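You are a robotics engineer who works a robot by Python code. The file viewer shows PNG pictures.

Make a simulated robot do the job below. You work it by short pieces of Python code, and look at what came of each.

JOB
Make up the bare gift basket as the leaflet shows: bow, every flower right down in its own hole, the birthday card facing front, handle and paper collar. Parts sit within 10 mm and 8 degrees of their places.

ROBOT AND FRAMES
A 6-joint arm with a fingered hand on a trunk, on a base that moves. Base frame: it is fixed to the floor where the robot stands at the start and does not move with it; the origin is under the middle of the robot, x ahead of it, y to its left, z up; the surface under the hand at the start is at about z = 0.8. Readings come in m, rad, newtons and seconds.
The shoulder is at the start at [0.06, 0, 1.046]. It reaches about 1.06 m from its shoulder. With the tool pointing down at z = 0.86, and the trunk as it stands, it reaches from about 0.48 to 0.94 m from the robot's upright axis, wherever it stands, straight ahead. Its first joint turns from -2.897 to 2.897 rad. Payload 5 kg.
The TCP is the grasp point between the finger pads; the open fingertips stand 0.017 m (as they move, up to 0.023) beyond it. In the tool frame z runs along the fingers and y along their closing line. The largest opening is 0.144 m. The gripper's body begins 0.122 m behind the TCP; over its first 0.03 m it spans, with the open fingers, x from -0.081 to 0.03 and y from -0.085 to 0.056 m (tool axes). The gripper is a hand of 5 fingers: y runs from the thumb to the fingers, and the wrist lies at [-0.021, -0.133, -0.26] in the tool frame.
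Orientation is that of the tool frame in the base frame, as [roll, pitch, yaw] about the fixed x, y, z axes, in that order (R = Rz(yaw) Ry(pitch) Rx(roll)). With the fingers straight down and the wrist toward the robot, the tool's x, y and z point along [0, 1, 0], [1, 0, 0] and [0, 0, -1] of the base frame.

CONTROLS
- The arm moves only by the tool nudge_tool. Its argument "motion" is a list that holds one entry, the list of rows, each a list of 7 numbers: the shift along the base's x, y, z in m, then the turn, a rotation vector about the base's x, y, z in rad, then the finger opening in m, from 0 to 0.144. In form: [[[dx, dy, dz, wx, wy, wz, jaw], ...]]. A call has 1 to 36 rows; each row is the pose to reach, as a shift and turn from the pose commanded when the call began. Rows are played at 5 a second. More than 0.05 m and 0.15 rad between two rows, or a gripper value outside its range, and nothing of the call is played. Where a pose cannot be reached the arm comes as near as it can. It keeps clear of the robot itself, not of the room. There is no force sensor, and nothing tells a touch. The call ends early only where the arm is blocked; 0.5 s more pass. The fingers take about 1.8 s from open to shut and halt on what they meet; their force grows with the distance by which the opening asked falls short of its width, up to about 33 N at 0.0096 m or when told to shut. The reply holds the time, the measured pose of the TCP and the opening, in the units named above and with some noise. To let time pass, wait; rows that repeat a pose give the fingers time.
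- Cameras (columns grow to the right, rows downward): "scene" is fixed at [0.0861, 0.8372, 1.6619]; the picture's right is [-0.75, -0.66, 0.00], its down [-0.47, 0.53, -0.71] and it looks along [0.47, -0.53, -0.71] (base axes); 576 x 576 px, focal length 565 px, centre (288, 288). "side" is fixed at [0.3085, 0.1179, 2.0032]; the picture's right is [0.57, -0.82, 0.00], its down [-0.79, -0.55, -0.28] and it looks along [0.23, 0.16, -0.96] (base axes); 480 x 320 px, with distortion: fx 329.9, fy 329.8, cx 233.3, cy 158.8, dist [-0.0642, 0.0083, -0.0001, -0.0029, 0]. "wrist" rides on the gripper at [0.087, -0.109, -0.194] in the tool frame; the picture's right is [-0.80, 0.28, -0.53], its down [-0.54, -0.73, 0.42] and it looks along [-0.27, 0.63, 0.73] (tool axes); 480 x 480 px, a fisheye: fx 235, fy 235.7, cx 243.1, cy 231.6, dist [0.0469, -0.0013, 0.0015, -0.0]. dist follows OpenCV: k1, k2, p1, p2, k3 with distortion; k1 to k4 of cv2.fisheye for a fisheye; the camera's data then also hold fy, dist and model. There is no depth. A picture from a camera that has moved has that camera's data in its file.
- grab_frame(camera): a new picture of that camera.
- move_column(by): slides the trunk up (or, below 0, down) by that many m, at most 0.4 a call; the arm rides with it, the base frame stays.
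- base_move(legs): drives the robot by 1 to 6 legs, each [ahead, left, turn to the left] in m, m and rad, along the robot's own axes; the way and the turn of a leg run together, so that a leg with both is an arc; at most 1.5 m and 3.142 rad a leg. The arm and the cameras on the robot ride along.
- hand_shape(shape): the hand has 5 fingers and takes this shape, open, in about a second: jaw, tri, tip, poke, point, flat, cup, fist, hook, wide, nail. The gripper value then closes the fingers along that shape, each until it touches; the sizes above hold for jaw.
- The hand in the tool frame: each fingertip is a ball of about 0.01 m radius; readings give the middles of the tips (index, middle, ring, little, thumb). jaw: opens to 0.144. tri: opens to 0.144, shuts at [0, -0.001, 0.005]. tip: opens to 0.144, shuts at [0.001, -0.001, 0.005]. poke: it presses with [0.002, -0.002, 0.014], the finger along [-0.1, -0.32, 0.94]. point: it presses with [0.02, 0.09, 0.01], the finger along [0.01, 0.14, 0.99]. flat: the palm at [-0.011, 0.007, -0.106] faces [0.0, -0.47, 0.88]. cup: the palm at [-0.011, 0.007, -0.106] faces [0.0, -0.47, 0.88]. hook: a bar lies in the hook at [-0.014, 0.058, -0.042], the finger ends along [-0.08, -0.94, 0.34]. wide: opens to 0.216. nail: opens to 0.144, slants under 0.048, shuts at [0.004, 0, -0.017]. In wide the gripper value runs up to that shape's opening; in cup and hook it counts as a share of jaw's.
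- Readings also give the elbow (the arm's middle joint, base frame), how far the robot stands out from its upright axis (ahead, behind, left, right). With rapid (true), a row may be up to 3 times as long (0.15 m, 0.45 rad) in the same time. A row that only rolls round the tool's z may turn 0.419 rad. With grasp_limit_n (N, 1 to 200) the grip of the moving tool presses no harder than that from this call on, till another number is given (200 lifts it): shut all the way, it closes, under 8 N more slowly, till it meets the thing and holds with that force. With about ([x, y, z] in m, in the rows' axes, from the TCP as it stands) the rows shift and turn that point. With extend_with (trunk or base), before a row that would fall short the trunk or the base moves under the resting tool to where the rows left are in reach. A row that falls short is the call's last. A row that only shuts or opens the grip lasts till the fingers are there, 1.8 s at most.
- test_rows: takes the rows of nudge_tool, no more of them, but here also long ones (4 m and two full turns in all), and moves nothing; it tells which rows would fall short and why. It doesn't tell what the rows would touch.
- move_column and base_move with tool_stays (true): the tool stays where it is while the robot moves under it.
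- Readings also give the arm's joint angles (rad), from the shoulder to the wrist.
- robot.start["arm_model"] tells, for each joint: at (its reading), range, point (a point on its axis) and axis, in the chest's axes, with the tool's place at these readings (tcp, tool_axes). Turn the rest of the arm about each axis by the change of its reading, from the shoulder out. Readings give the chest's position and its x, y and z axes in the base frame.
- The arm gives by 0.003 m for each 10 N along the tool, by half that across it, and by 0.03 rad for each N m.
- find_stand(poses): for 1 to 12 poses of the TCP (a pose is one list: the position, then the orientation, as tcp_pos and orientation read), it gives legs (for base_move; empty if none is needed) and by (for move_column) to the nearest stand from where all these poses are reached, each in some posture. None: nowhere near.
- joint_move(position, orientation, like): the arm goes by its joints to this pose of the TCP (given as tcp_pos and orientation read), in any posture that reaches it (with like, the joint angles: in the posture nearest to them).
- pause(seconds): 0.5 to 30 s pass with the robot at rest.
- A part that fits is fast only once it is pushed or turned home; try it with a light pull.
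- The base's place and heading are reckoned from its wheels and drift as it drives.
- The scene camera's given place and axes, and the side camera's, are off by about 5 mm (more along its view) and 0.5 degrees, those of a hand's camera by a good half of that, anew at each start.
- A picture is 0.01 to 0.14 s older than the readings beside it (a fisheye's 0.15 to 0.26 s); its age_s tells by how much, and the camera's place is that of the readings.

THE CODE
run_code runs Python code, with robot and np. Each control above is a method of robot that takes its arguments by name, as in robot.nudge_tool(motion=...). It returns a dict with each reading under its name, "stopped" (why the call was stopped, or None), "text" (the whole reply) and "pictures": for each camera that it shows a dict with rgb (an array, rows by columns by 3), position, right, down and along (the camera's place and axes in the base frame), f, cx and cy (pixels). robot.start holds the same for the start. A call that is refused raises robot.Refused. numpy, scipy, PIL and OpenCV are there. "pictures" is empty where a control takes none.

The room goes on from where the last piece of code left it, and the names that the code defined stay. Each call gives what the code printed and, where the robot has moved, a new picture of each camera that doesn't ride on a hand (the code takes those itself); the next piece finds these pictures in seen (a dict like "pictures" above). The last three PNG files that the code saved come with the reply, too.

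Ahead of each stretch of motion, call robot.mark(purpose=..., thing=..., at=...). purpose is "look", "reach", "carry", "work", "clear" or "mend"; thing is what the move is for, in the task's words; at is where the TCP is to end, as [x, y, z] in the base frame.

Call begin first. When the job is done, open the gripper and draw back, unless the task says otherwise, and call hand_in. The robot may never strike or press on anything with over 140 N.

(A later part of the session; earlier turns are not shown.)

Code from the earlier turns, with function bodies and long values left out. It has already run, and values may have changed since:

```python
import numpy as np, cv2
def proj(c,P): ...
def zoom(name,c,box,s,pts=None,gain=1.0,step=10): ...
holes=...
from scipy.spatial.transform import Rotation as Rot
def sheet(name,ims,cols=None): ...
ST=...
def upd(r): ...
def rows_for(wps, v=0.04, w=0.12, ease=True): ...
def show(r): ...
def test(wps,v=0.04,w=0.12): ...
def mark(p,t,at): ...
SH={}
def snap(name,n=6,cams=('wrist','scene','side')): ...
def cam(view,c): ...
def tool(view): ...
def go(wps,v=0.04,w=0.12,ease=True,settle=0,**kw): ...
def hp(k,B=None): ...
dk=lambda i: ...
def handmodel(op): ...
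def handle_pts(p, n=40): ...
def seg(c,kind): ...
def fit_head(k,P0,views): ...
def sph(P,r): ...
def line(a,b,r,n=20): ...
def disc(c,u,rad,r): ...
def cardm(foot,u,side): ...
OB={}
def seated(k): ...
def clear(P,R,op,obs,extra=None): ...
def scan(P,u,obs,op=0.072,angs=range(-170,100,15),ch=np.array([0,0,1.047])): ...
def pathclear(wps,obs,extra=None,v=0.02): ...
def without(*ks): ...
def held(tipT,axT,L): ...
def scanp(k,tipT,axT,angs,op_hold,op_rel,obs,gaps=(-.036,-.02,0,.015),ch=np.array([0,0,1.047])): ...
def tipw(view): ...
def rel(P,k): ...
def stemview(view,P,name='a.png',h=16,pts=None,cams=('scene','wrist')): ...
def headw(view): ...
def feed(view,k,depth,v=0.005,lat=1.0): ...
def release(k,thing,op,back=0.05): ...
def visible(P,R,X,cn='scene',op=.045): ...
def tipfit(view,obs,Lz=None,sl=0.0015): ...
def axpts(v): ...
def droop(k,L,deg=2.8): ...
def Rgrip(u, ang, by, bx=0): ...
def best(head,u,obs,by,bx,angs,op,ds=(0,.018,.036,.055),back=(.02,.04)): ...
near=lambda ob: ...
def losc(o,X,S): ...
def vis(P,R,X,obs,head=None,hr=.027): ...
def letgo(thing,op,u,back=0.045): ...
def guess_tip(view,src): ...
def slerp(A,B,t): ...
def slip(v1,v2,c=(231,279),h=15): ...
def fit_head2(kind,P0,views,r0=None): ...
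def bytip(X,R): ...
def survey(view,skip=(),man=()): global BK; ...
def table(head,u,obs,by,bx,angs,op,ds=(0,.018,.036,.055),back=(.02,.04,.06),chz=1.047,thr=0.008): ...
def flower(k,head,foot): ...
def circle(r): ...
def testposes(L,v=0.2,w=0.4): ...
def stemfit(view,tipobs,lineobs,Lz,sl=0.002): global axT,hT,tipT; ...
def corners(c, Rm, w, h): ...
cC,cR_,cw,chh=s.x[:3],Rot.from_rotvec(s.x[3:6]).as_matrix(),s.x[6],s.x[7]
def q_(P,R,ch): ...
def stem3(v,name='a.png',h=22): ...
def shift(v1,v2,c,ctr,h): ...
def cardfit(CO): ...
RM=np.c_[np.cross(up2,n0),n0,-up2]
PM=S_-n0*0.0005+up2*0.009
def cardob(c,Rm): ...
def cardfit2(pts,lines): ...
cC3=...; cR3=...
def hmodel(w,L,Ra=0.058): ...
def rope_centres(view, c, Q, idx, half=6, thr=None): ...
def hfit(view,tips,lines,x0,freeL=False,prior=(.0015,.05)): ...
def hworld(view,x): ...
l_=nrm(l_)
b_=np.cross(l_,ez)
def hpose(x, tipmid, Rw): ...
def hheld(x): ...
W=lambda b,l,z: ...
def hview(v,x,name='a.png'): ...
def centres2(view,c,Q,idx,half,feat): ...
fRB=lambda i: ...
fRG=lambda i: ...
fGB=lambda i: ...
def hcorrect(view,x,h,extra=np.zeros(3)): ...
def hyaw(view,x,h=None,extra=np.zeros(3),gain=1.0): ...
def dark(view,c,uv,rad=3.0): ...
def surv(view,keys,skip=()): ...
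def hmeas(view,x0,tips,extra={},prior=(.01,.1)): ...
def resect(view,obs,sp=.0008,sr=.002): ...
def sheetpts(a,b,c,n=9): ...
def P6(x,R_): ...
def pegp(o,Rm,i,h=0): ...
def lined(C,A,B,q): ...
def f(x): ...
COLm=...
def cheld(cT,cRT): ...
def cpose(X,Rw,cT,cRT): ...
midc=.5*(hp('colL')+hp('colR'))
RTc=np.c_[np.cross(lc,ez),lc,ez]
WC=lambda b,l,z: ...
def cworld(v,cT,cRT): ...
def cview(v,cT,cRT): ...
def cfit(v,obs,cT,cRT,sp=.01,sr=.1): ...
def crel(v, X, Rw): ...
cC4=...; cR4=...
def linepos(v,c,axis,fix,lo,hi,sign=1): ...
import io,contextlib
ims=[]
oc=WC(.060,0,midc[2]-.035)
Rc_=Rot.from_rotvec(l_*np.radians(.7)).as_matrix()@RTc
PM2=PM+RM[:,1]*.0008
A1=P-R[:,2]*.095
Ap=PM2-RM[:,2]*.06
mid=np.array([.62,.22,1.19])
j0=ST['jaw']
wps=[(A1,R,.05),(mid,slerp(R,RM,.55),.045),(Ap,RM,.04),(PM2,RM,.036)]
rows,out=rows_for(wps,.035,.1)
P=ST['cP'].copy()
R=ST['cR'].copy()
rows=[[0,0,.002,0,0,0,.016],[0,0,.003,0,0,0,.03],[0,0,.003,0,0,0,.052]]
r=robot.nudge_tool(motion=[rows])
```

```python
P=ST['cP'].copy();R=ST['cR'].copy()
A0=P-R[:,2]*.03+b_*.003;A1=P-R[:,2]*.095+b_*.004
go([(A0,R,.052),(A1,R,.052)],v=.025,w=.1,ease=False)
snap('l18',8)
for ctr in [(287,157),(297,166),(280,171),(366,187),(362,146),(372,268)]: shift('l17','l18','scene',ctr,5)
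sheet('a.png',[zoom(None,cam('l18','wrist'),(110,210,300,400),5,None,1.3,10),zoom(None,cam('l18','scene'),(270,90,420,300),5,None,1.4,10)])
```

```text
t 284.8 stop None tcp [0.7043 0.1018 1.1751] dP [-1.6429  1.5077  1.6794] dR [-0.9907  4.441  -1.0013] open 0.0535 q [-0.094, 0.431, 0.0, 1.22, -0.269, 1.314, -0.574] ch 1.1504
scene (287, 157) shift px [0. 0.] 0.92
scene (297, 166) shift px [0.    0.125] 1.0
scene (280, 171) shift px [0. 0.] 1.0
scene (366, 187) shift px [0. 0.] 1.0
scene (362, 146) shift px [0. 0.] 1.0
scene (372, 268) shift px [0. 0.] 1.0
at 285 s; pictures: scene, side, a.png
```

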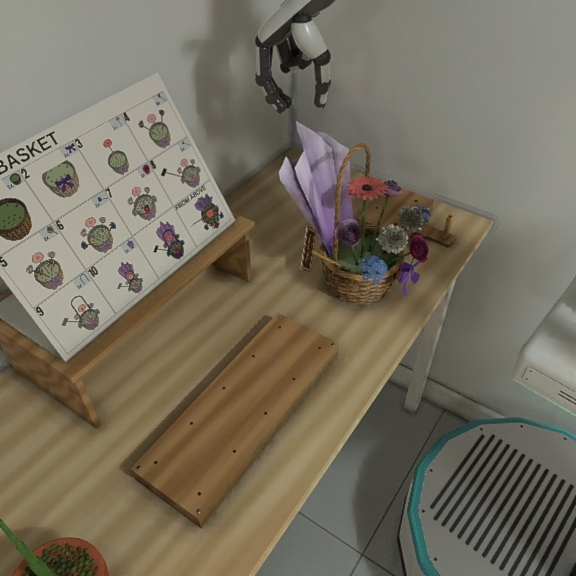

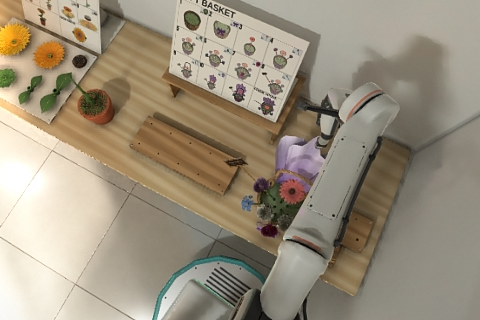

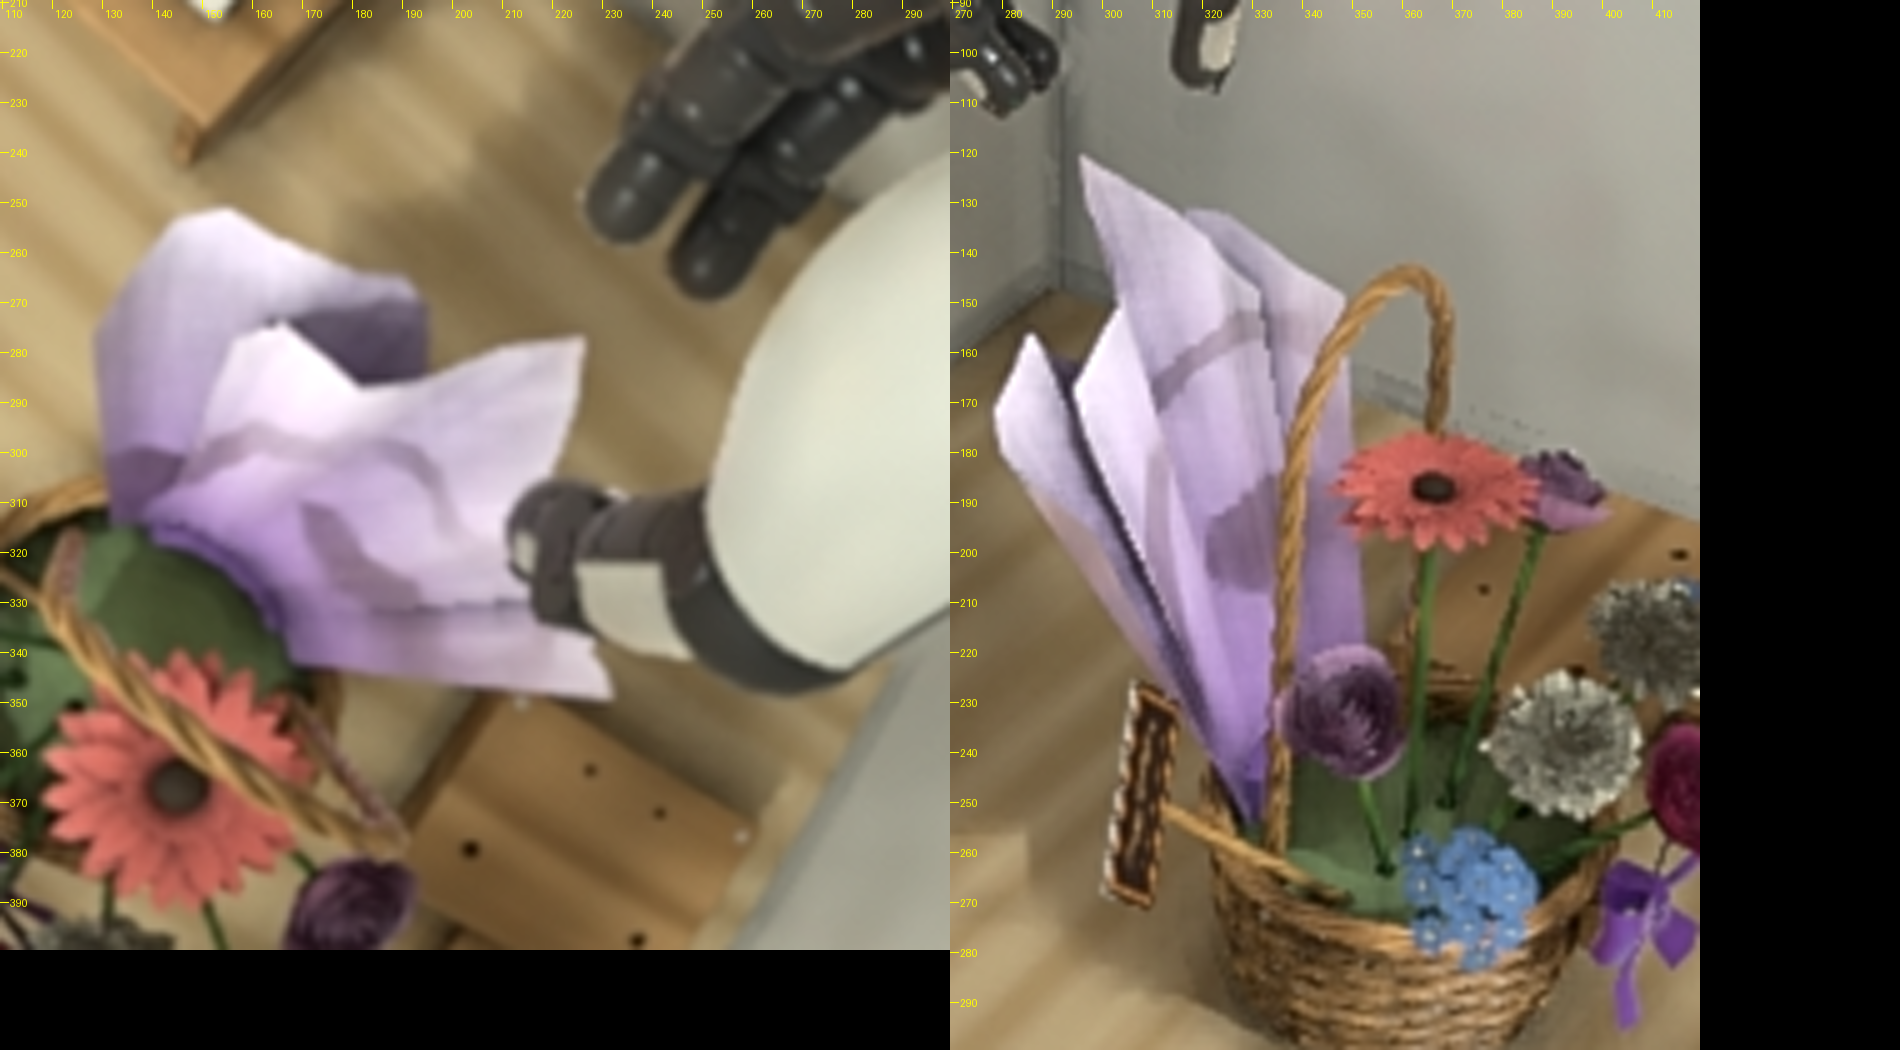

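```python
p,Rt=tool('l18');cTg=Rt.T@(oc-p);cRg=Rt.T@(Rot.from_rotvec(l_*np.radians(2.5)).as_matrix()@RTc)
ob18={('wrist','T'):((226.5,277),.6),('wrist','LS'):((155,251),.7),('wrist','L1'):((166,274),.6),('wrist','L0'):((156,278.3),.6),('wrist','NL'):((181,286.7),.8),('wrist','RC'):((232,349.5),.6),('wrist','BL'):((132,313.5),.7),('wrist','BR'):((167,342),.7),
('scene','T'):((295.5,120.5),.6),('scene','LT'):((285.8,156.3),.6),('scene','LS'):((278.3,171.5),.7),('scene','L1'):((294.5,167),.7),('scene','RC'):((349,149),.8)}
cTf,cRf=cfit('l18',ob18,cTg,cRg);cview('l18',cTf,cRf)
of_,Rf_=cworld('l18',cTf,cRf);OB['collar']=np.c_[of_+COLm[:,:3]@Rf_.T,COLm[:,3]]
R=ST['cR'];wps=[(mid,slerp(R,RM,.55),.045),(Ap,RM,.04),(PM2,RM,.036)]
test(wps,v=.03,w=.09);pathclear(wps,{k:v for k,v in OB.items() if k not in('card',)})
```

```text
dx [-0.1 -0.5  0.6] drot [-0.2  0.6 -0.1] sd [1.3 1.1 0.8] [0.3 0.3 0.3]
('wrist', 'T') [-0.3  0.3]; ('wrist', 'LS') [0.3 0.4]; ('wrist', 'L1') [-0.2  0.5]; ('wrist', 'L0') [ 0.1 -0.7]; ('wrist', 'NL') [0.7 0.8]; ('wrist', 'RC') [-0.5  0.1]; ('wrist', 'BL') [-0.4  0.6]; ('wrist', 'BR') [ 0.4 -0.5]; ('scene', 'T') [-0.3  0.2]; ('scene', 'LT') [-0.5 -0.6]; ('scene', 'LS') [-0.2  0.1]; ('scene', 'L1') [-0.4  0.3]; ('scene', 'RC') [-0.6 -0.9]; 
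colL [ -0.1  -0.5 -34.4] tip px [143.8 314.4] [280.8 185.2] [330.  263.4] hole px [144.2 315.9] [282.1 183.1] [330.7 251.3]
colR [ -0.1  -0.5 -34.3] tip px [160.7 327.6] [292.9 191.5] [341.9 251.1] hole px [162.2 329.8] [294.5 189.6] [342.8 239.1]
tilt [-0.2  3.1 -0.1]
14 every row is in reach
fingertips at the last pose, as now bent (base frame): [[0.577, 0.282, 1.015], [0.578, 0.264, 1.031], [0.533, 0.303, 1.109], [0.532, 0.297, 1.128], [0.504, 0.27, 1.026]]
min clearance 0.0272 collar at 0 / 19 [0.6944 0.1164 1.1757]
at 285 s; pictures: scene, side, a.png, b.png
```

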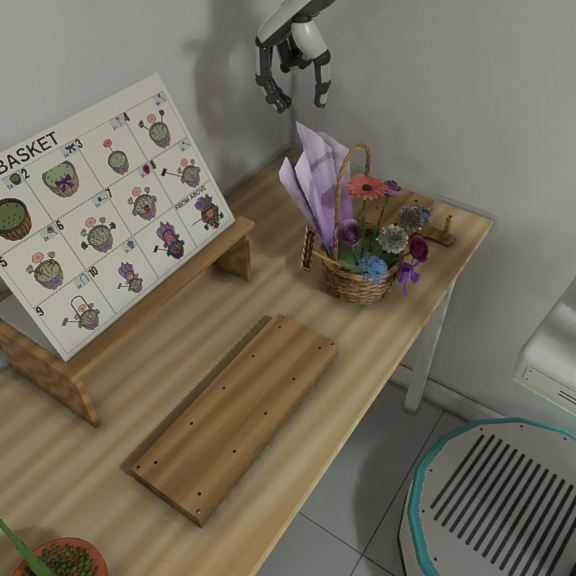

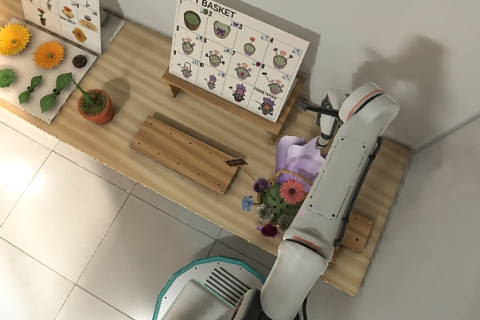

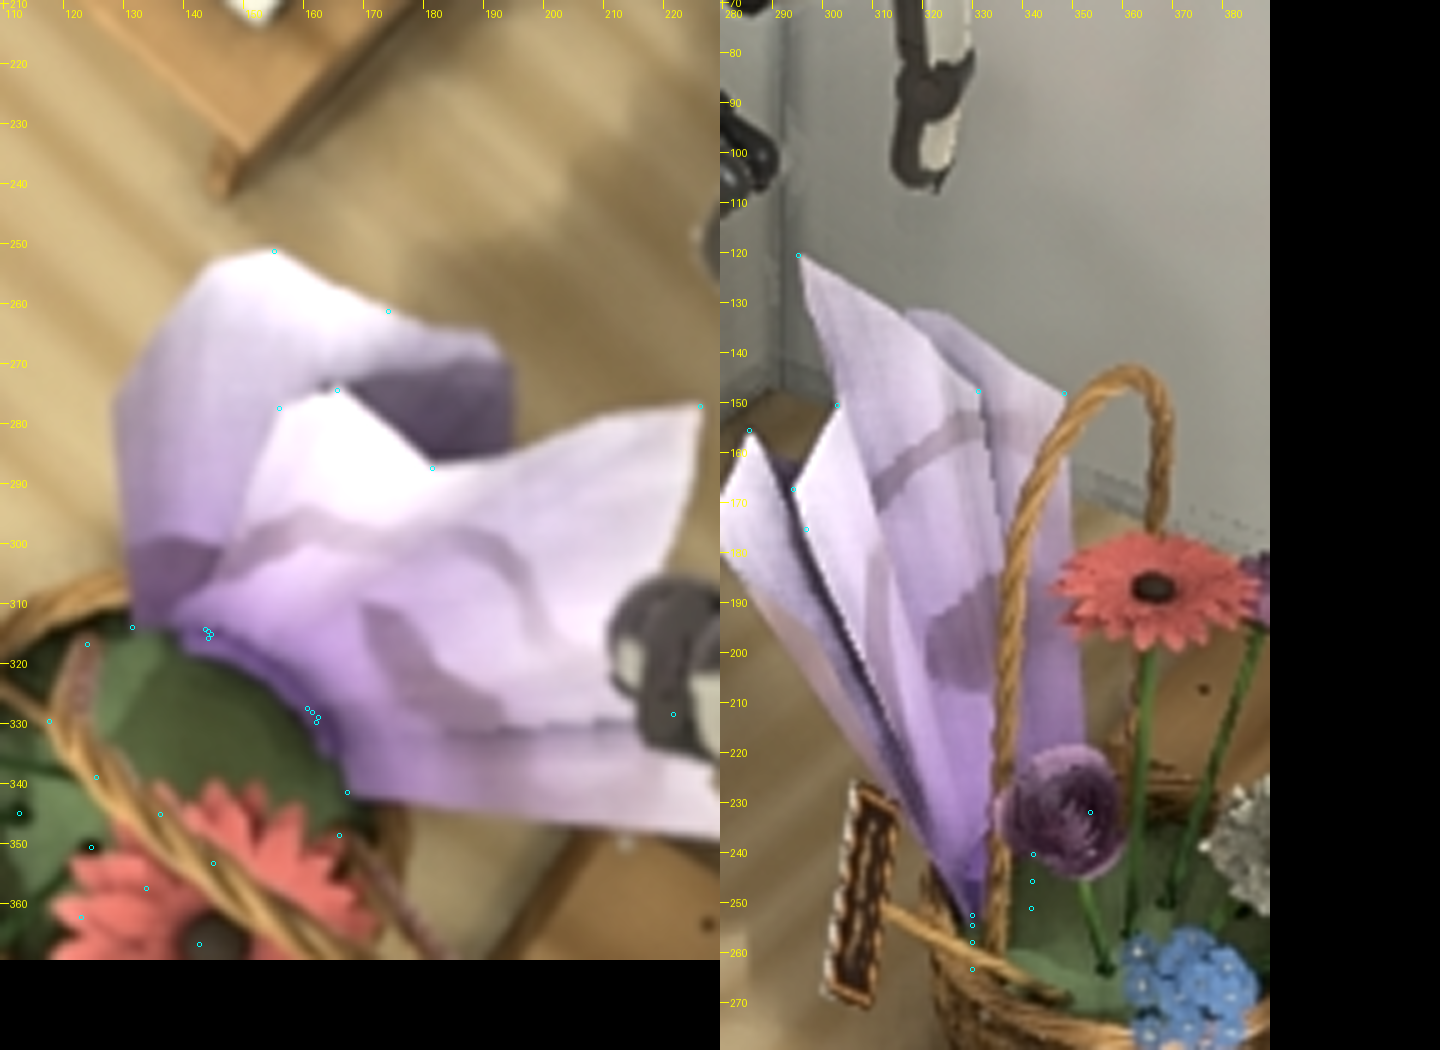

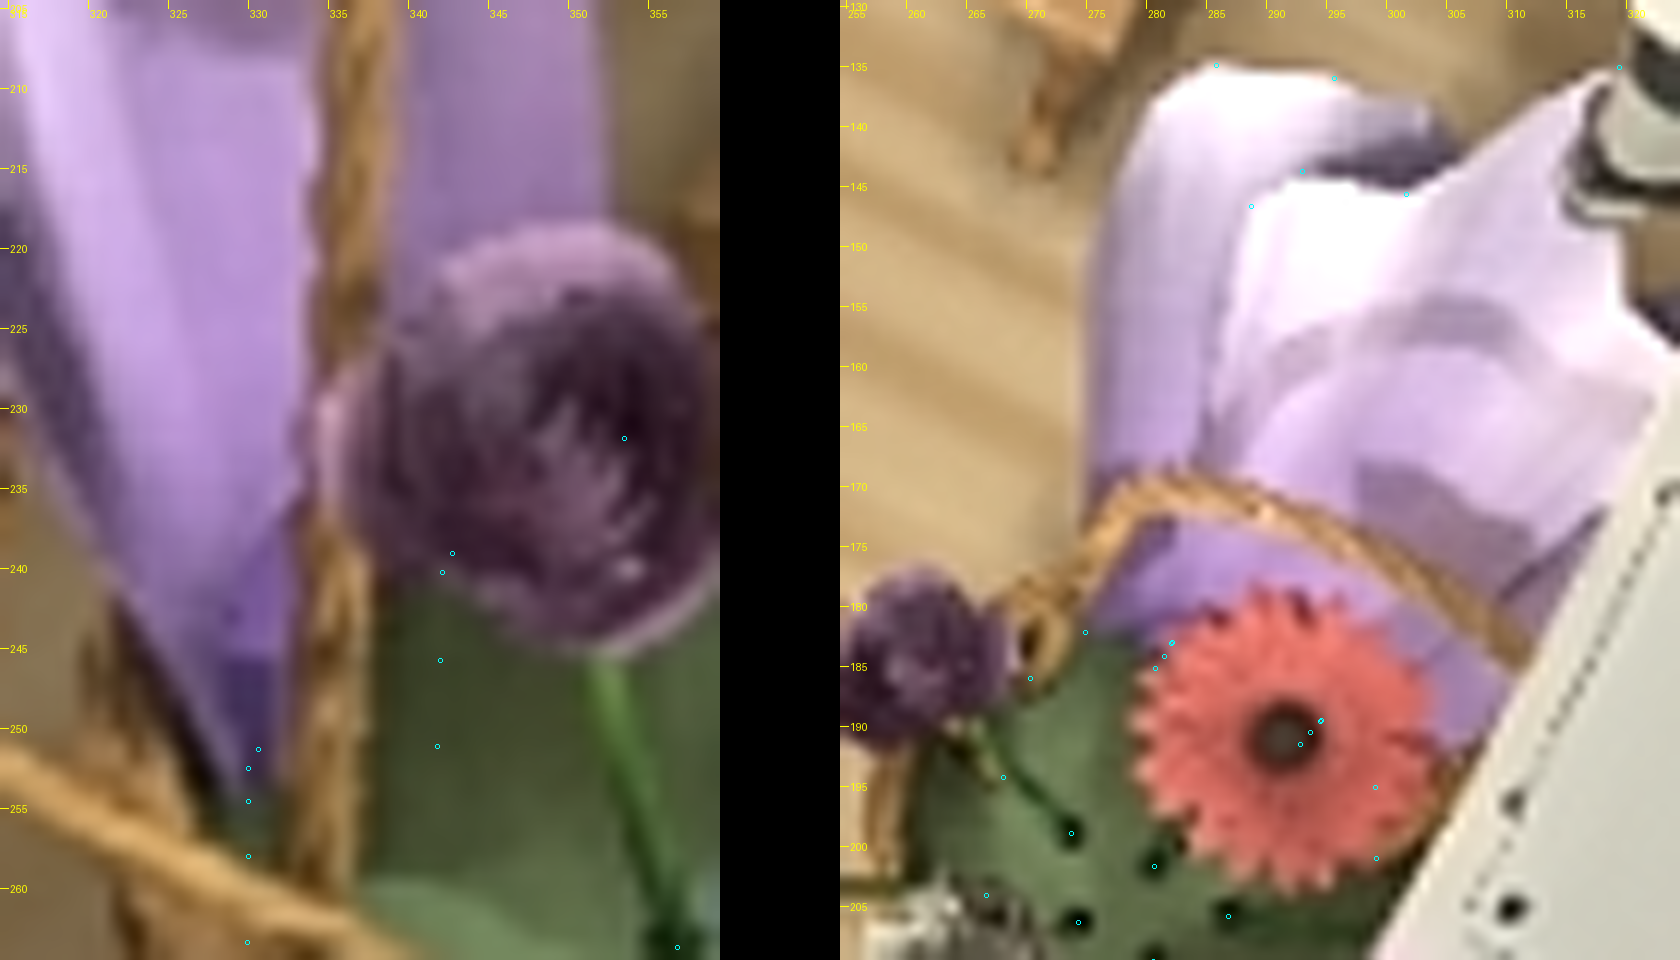

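```python
mark('mend','birthday card',PM2)
R=ST['cR'];wps=[(mid,slerp(R,RM,.55),.045),(Ap,RM,.04),(PM2,RM,.036)]
go(wps,v=.03,w=.09,settle=2)
snap('n1',10)
C=cam('n1','wrist');u=proj(C,cC4).round().astype(int)
sheet('a.png',[zoom(None,C,(u[0]-70,u[1]-55,u[0]+50,u[1]+65),8,list(corners(cC4,cR4,cw,chh))+[hp(a) for a in holes],1.4,10),zoom(None,cam('m3','wrist'),(u[0]-70,u[1]-55,u[0]+50,u[1]+65),8,list(corners(cC3,cR3,cw,chh))+[hp(a) for a in holes],1.4,10)])
sheet('b.png',[zoom(None,cam('n1','side'),(200,130,290,210),10,list(corners(cC4,cR4,cw,chh)),1.3,10),zoom(None,cam('n1','scene'),(270,200,370,300),8,list(corners(cC4,cR4,cw,chh)),1.3,10)])
for ctr in [(180,320),(176,333),(180,352),(190,290)]: shift('m3','n1','wrist',ctr,7)
```

```text
t 288.0 stop None tcp [0.541  0.2754 1.0284] dP [-2.0608  0.9929  0.6832] dR [-2.3915 -4.2069 -2.24  ] open 0.0352 q [-0.894, 0.48, 0.0, 1.717, -1.436, 1.461, 0.656] ch 1.1494
wrist (180, 320) shift px [ 0.    -0.125] 0.99
wrist (176, 333) shift px [ 0.375 -0.125] 0.99
wrist (180, 352) shift px [ 0.625 -0.375] 0.98
wrist (190, 290) shift px [-0.5 -0.5] 0.9
at 288 s; pictures: scene, side, a.png, b.png
```

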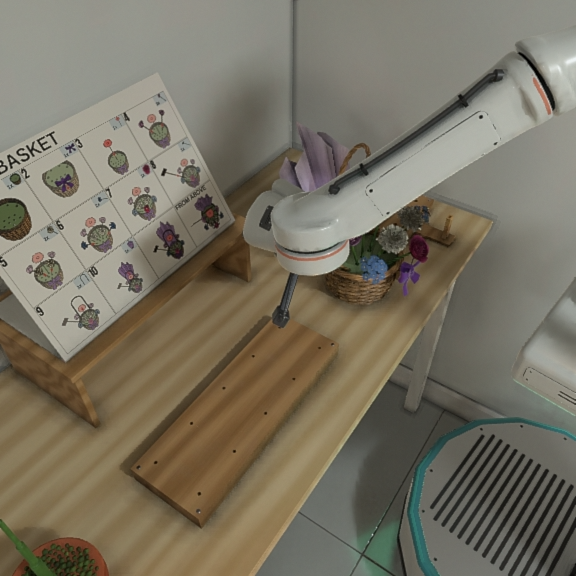

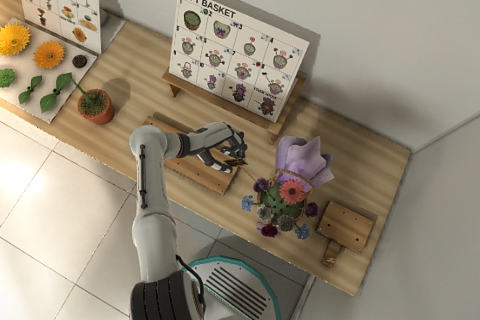

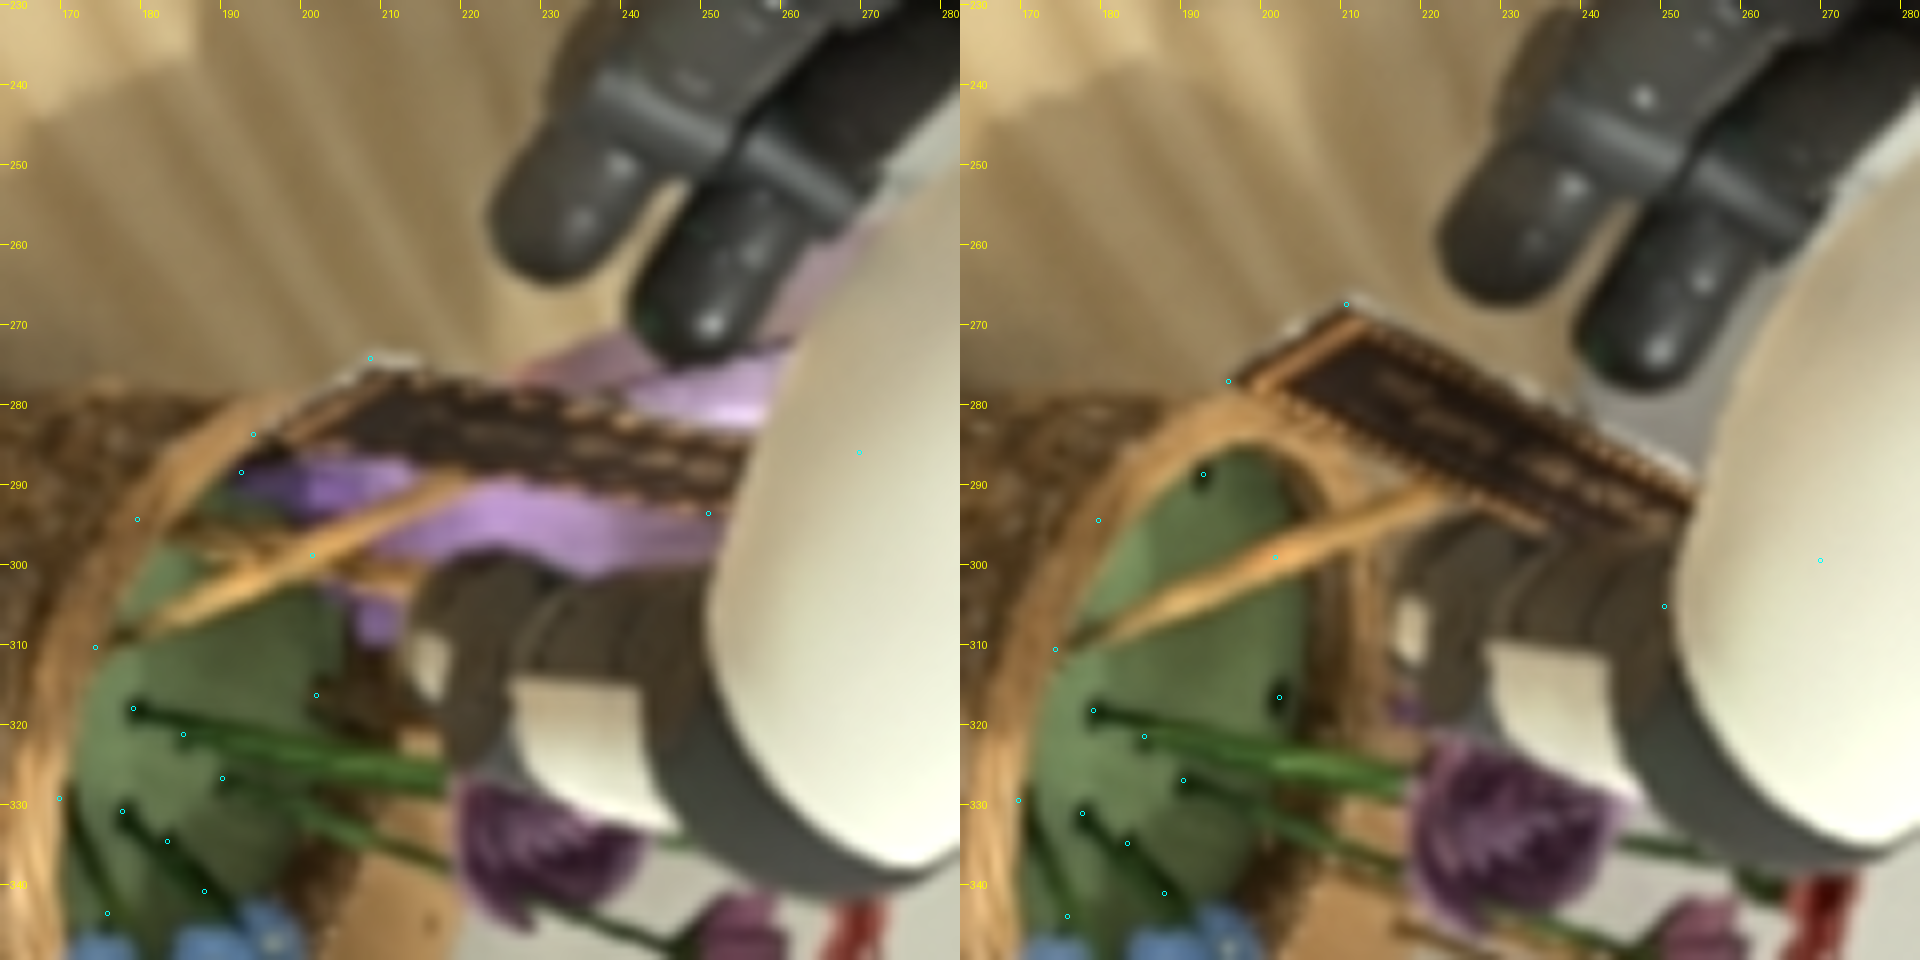

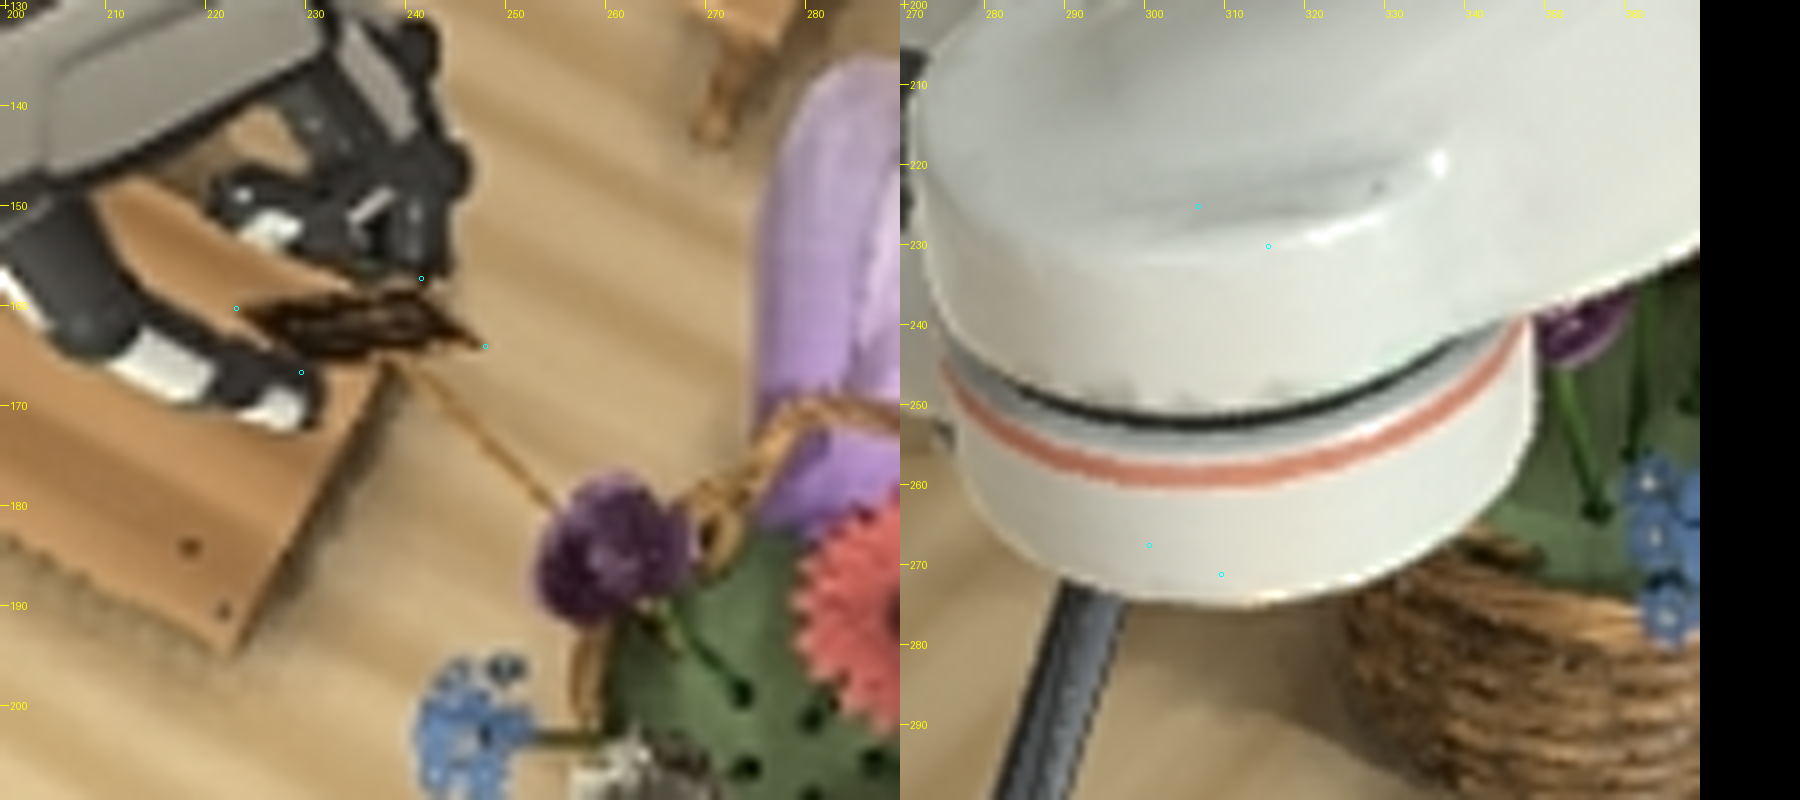

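```python
def stick(v):
    g=SH[v]['wrist']['rgb'].astype(float);s=g[...,0]-g[...,2]*1.0;ys=[]
    for x in range(205,215):
        y0=int(round(309-(x-178)*.44));seg=s[y0-5:y0+6,x];w=np.clip(seg-(seg.max()*.6+seg.min()*.4),0,None);ys.append((w*np.arange(y0-5,y0+6)).sum()/w.sum()+(x-210)*.44)
    sd=np.mean([linepos(v,'side','x',y,240+y-170,251+y-170,-1) for y in(170,171,172,173,174,175)])
    with contextlib.redirect_stdout(io.StringIO()):
        d=shift('n1',v,'wrist',(180,322),8);e=shift('n1',v,'side',(276,205),10);f_=shift('n1',v,'scene',(360,288),10)
    print(v,'wrist y %.2f'%np.mean(ys[3:]),'side x %.2f'%sd,'basket wrist',d,'side',e,'scene',f_)
for v in('m2','m3','n1'): stick(v)
P=ST['cP'].copy();dP=RM[:,1]*.0015
mark('mend','birthday card',P+dP)
r=robot.nudge_tool(motion=[[[*(dP*.6),0,0,0,.02],[*dP,0,0,0,0.0],[*dP,0,0,0,0.0]]],grasp_limit_n=4);upd(r);ST['cP']=P+dP;ST['jaw']=0.0;show(r)
snap('n2',10);stick('n2')
def cv_(v,w='m2'):
    sheet('a.png',[zoom(None,cam(x,'wrist'),(165,240,275,350),8,None,1.4,10) for x in(v,w)])
    zoom('b.png',cam(v,'side'),(200,130,290,210),10,None,1.3,10)
cv_('n2')
```

```text
m2 wrist y 295.99 side x 246.83 basket wrist [-0.125  0.25 ] side [0. 0.] scene [ 0.125 -0.125]
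m3 wrist y 296.05 side x 246.82 basket wrist [0.    0.125] side [0. 0.] scene [ 0.125 -0.125]
n1 wrist y 294.93 side x 246.96 basket wrist [0. 0.] side [0. 0.] scene [0. 0.]
t 290.1 stop None tcp [0.5432 0.2759 1.0284] dP [-1.3578  1.4143  0.7366] dR [-2.3915 -4.2069 -2.24  ] open 0.0 q [-0.89, 0.482, 0.0, 1.716, -1.436, 1.459, 0.654] ch 1.1493
n2 wrist y 295.18 side x 247.90 basket wrist [-0.625  0.625] side [0. 0.] scene [0. 0.]
at 290 s; pictures: scene, side, a.png, b.png
```

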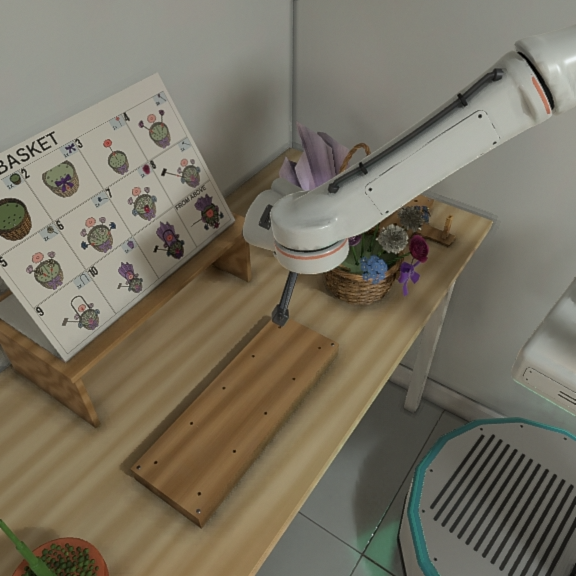

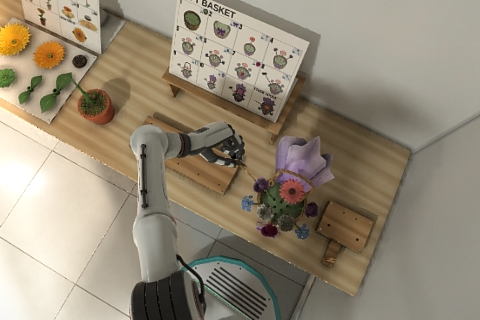

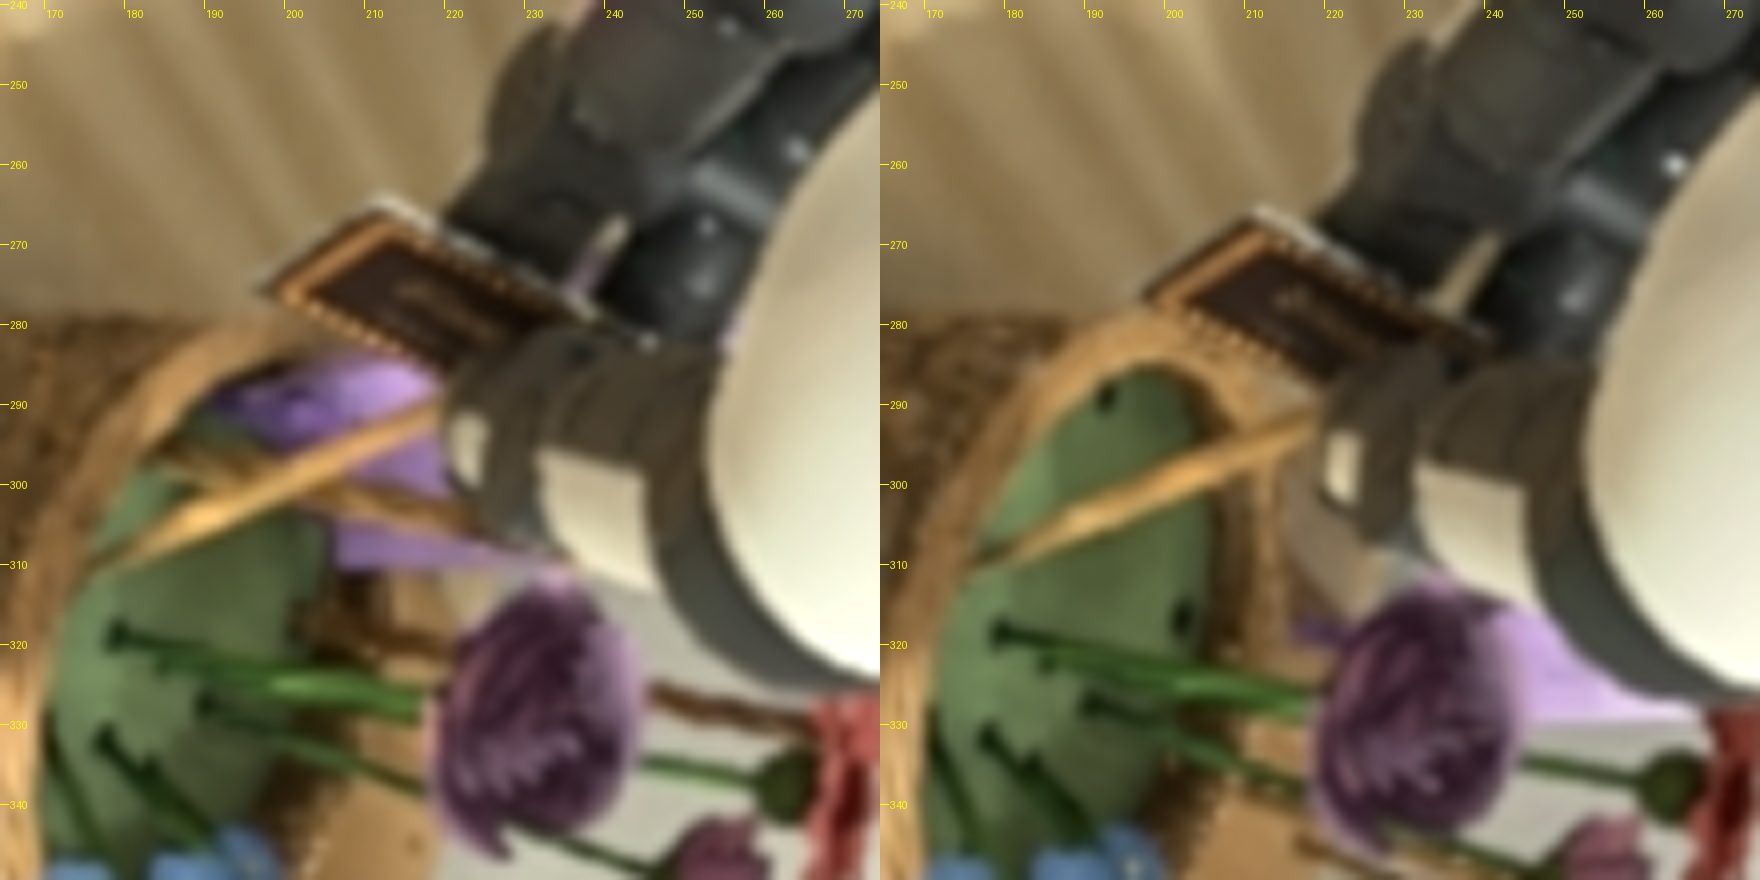

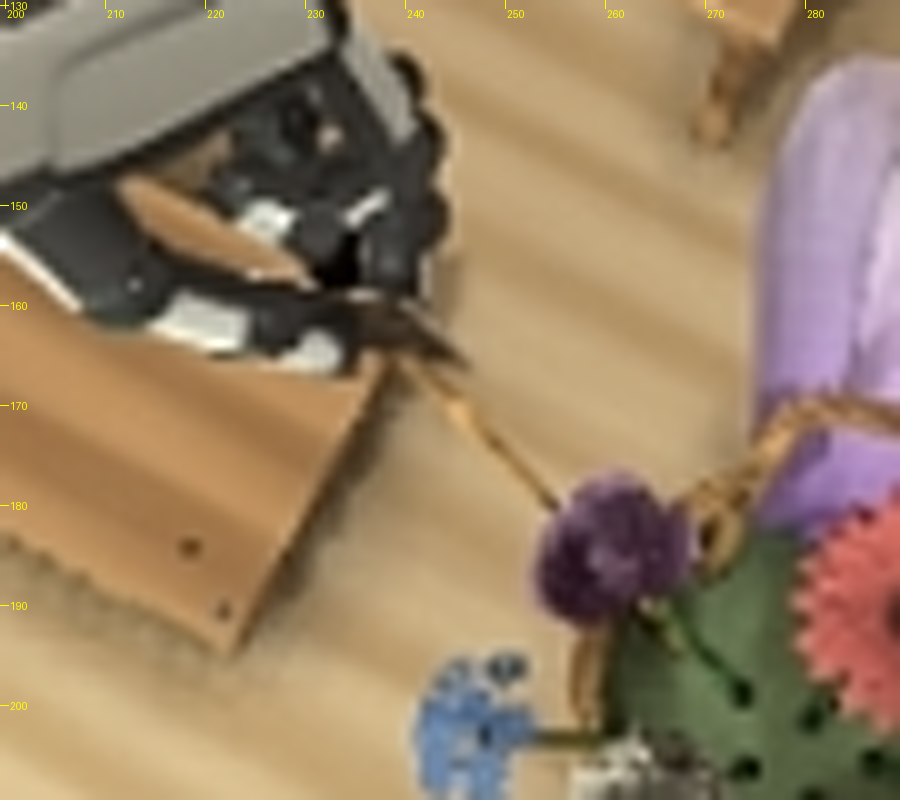

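```python
snap('n2',24)
ims=[zoom(None,cam(v,'side'),(235,160,260,185),18,None,1.2,5) for v in('m3','n1','n2','l18')];sheet('a.png',ims)
def sidex(v,rows=range(169,180)):
    g=SH[v]['side']['rgb'].astype(float);s=-g[...,2]/g.sum(2);o=[]
    for y in rows:
        x0=int(round(244.7+(y-170)*.93));seg=s[y,x0-4:x0+5];bg=np.linspace(seg[:2].mean(),seg[-2:].mean(),9);w=np.clip(seg-bg,0,None);w=np.clip(w-.15*w.max(),0,None);o.append((w*np.arange(x0-4,x0+5)).sum()/w.sum()-(y-174)*.93)
    return np.array(o)
for v in('h1','h2','m2','m3','h14','l9','l13','l16','l18','n1','n2'): o=sidex(v);print(v,o.round(1),o.mean().round(2))
stick('n2')
```

```text
code217:4: RuntimeWarning: invalid value encountered in divide
  g=SH[v]['side']['rgb'].astype(float);s=-g[...,2]/g.sum(2);o=[]
h1 [248.1 248.1 248.5 248.2 247.8 248.2 248.  248.4 248.4 248.5 248.6] 248.25
h2 [248.5 248.3 248.1 248.3 248.3 248.3 248.5 248.5 248.6 248.7 248.8] 248.44
m2 [248.5 248.4 248.1 248.4 248.2 248.3 248.5 248.5 248.6 248.7 248.7] 248.44
m3 [248.5 248.3 248.1 248.4 248.2 248.3 248.4 248.5 248.7 248.7 248.8] 248.44
h14 [248.5 248.4 248.1 248.3 248.2 248.4 248.6 248.5 248.7 248.7 248.7] 248.47
l9 [248.7 248.5 248.4 248.5 248.4 248.6 248.5 248.7 248.6 248.7 248.6] 248.57
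l13 [249.  248.4 248.5 248.6 248.6 248.8 248.7 248.8 248.9 248.9 248.9] 248.72
l16 [248.6 248.5 248.4 248.4 248.4 248.4 248.4 248.7 248.6 248.7 248.6] 248.52
l18 [248.6 248.5 248.3 248.3 248.3 248.3 248.4 248.6 248.6 248.7 248.6] 248.49
n1 [248.6 248.4 248.2 248.3 248.2 248.4 248.3 248.6 248.6 248.7 248.6] 248.46
n2 [249.4 249.1 249.2 249.  249.  249.1 249.1 249.2 249.1 249.1 249. ] 249.12
n2 wrist y 295.18 side x 247.89 basket wrist [-0.625  0.625] side [0. 0.] scene [0. 0.]
at 290 s; pictures: a.png
```

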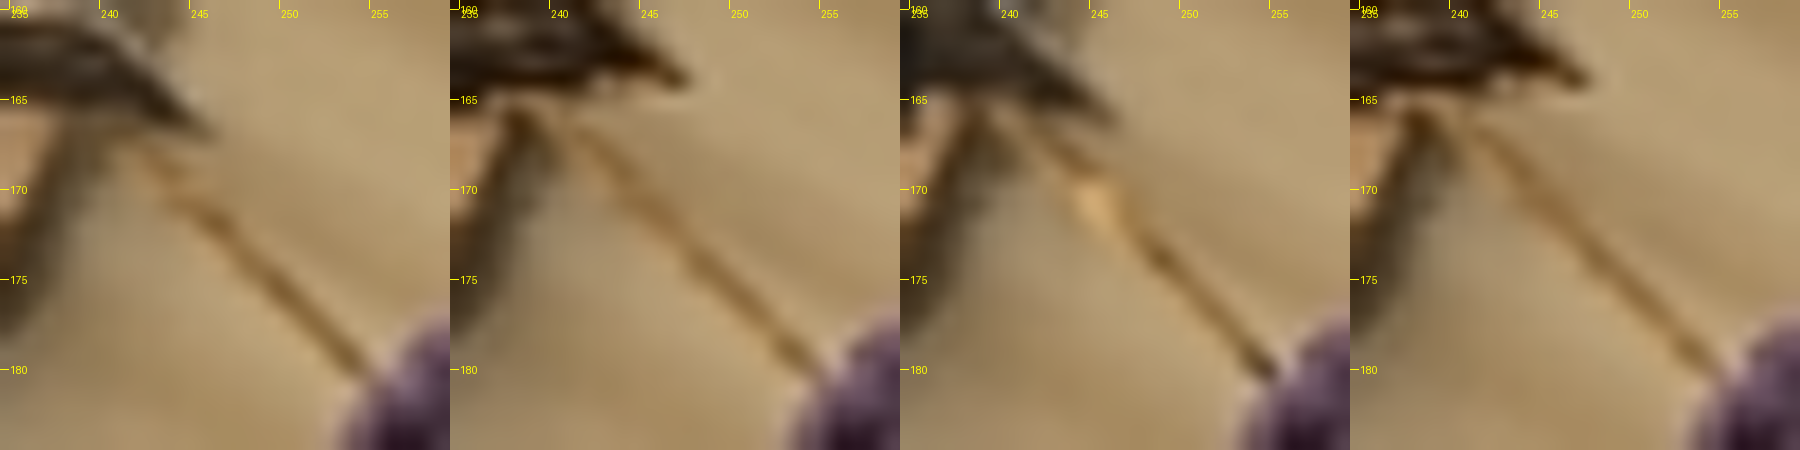

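```python
from scipy.ndimage import map_coordinates,gaussian_filter
def croll(v):
    # slope of the card's dark field in the scene picture
    g=SH[v]['scene']['rgb'].astype(float)[...,1];ys=np.arange(236,263);xs=[]
    for y in ys:
        seg=g[y,294:324];w=np.clip(62-seg,0,None)
        if y>248: w[np.arange(294,324)>313]=0
        w[np.arange(294,324)>319-(y-236)*.3]=0
        xs.append((w*np.arange(294,324)).sum()/max(w.sum(),1e-6))
    k,c=np.polyfit(ys-249,xs,1);return np.degrees(np.arctan(k)),c
for v in ['h1','h2','h3','h4','h5','h6','h7','h8','h9','h10','h11','h12','h13','h14','l1','l2','l3','l4','l5','l6','l7','l8','l9','l11','l13','l14','l15','l16','l17','l18']:
    a,c=croll(v);print(v,'t %.1f'%SH[v]['r']['clock'],'slope %.2f'%a,'x %.2f'%c,'scene y %.2f'%np.mean([linepos(v,'scene','y',x,247,260) for x in(315,316,317)]),'side %.2f'%sidex(v).mean())
```

```text
h1 t 213.2 slope -8.91 x 309.26 scene y 252.95 side 248.25
h2 t 229.9 slope -22.86 x 309.14 scene y 252.18 side 248.44
h3 t 232.1 slope -22.90 x 309.14 scene y 252.17 side 248.45
h4 t 234.1 slope -22.84 x 309.14 scene y 252.27 side 248.44
h5 t 234.1 slope -22.83 x 309.15 scene y 252.27 side 248.44
h6 t 238.8 slope -22.80 x 309.16 scene y 252.28 side 248.45
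h7 t 240.5 slope -22.57 x 309.17 scene y 252.29 side 248.28
h8 t 240.5 slope -22.52 x 309.17 scene y 252.28 side 248.29
h9 t 244.2 slope -22.18 x 309.15 scene y 252.51 side 248.28
h10 t 246.7 slope -22.16 x 309.15 scene y 252.51 side 248.28
h11 t 248.0 slope -22.16 x 309.15 scene y 252.51 side 248.28
h12 t 250.1 slope -21.87 x 309.14 scene y 252.28 side 248.40
h13 t 252.2 slope -19.73 x 308.98 scene y 252.31 side 248.46
h14 t 254.9 slope -19.69 x 308.97 scene y 252.40 side 248.47
l1 t 257.9 slope -19.71 x 308.97 scene y 252.40 side 248.45
l2 t 259.8 slope -19.70 x 308.97 scene y 252.40 side 248.43
l3 t 261.3 slope -19.69 x 308.97 scene y 252.40 side 248.46
l4 t 263.6 slope -18.68 x 308.79 scene y 252.40 side 248.46
l5 t 263.6 slope -18.69 x 308.79 scene y 252.40 side 248.45
l6 t 264.6 slope -17.20 x 308.60 scene y 252.80 side 248.55
l7 t 266.6 slope -17.27 x 308.61 scene y 252.80 side 248.56
l8 t 268.8 slope -17.25 x 308.60 scene y 252.80 side 248.56
l9 t 273.4 slope -17.20 x 308.62 scene y 252.78 side 248.57
l11 t 275.3 slope -17.24 x 308.61 scene y 252.78 side 248.57
l13 t 277.0 slope -13.68 x 308.23 scene y 252.67 side 248.72
l14 t 278.7 slope -8.31 x 308.32 scene y 252.92 side 248.54
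l15 t 280.0 slope -8.36 x 308.35 scene y 253.00 side 248.49
l16 t 281.5 slope -8.40 x 308.34 scene y 252.96 side 248.52
l17 t 283.5 slope -8.40 x 308.38 scene y 253.04 side 248.49
l18 t 284.8 slope -8.41 x 308.39 scene y 253.04 side 248.49
at 290 s; pictures: none, as the robot has not moved
```

```python
u_=cR3[:,2];Pn=ST['cP']-RM[:,1]*.0019+RM[:,0]*.0006;Rn=Rot.from_rotvec(-u_*np.radians(2.5)).as_matrix()@ST['cR']
mark('mend','birthday card',Pn)
go([(Pn,Rn,None)],v=.001,w=.02,settle=2)
snap('n3',16);stick('n3');print(sidex('n3').mean())
cv_('n3')
```

```text
t 291.3 stop None tcp [0.5406 0.2747 1.0281] dP [-2.0241 -0.1201  0.7815] dR [-1.7142  0.1751 -3.129 ] open 0.0 q [-0.897, 0.49, 0.0, 1.71, -1.454, 1.489, 0.686] ch 1.1494
n3 wrist y 295.71 side x 246.89 basket wrist [ 0.625 -0.5  ] side [0. 0.] scene [0. 0.]
248.42703740845326
at 291 s; pictures: scene, side, a.png, b.png
```

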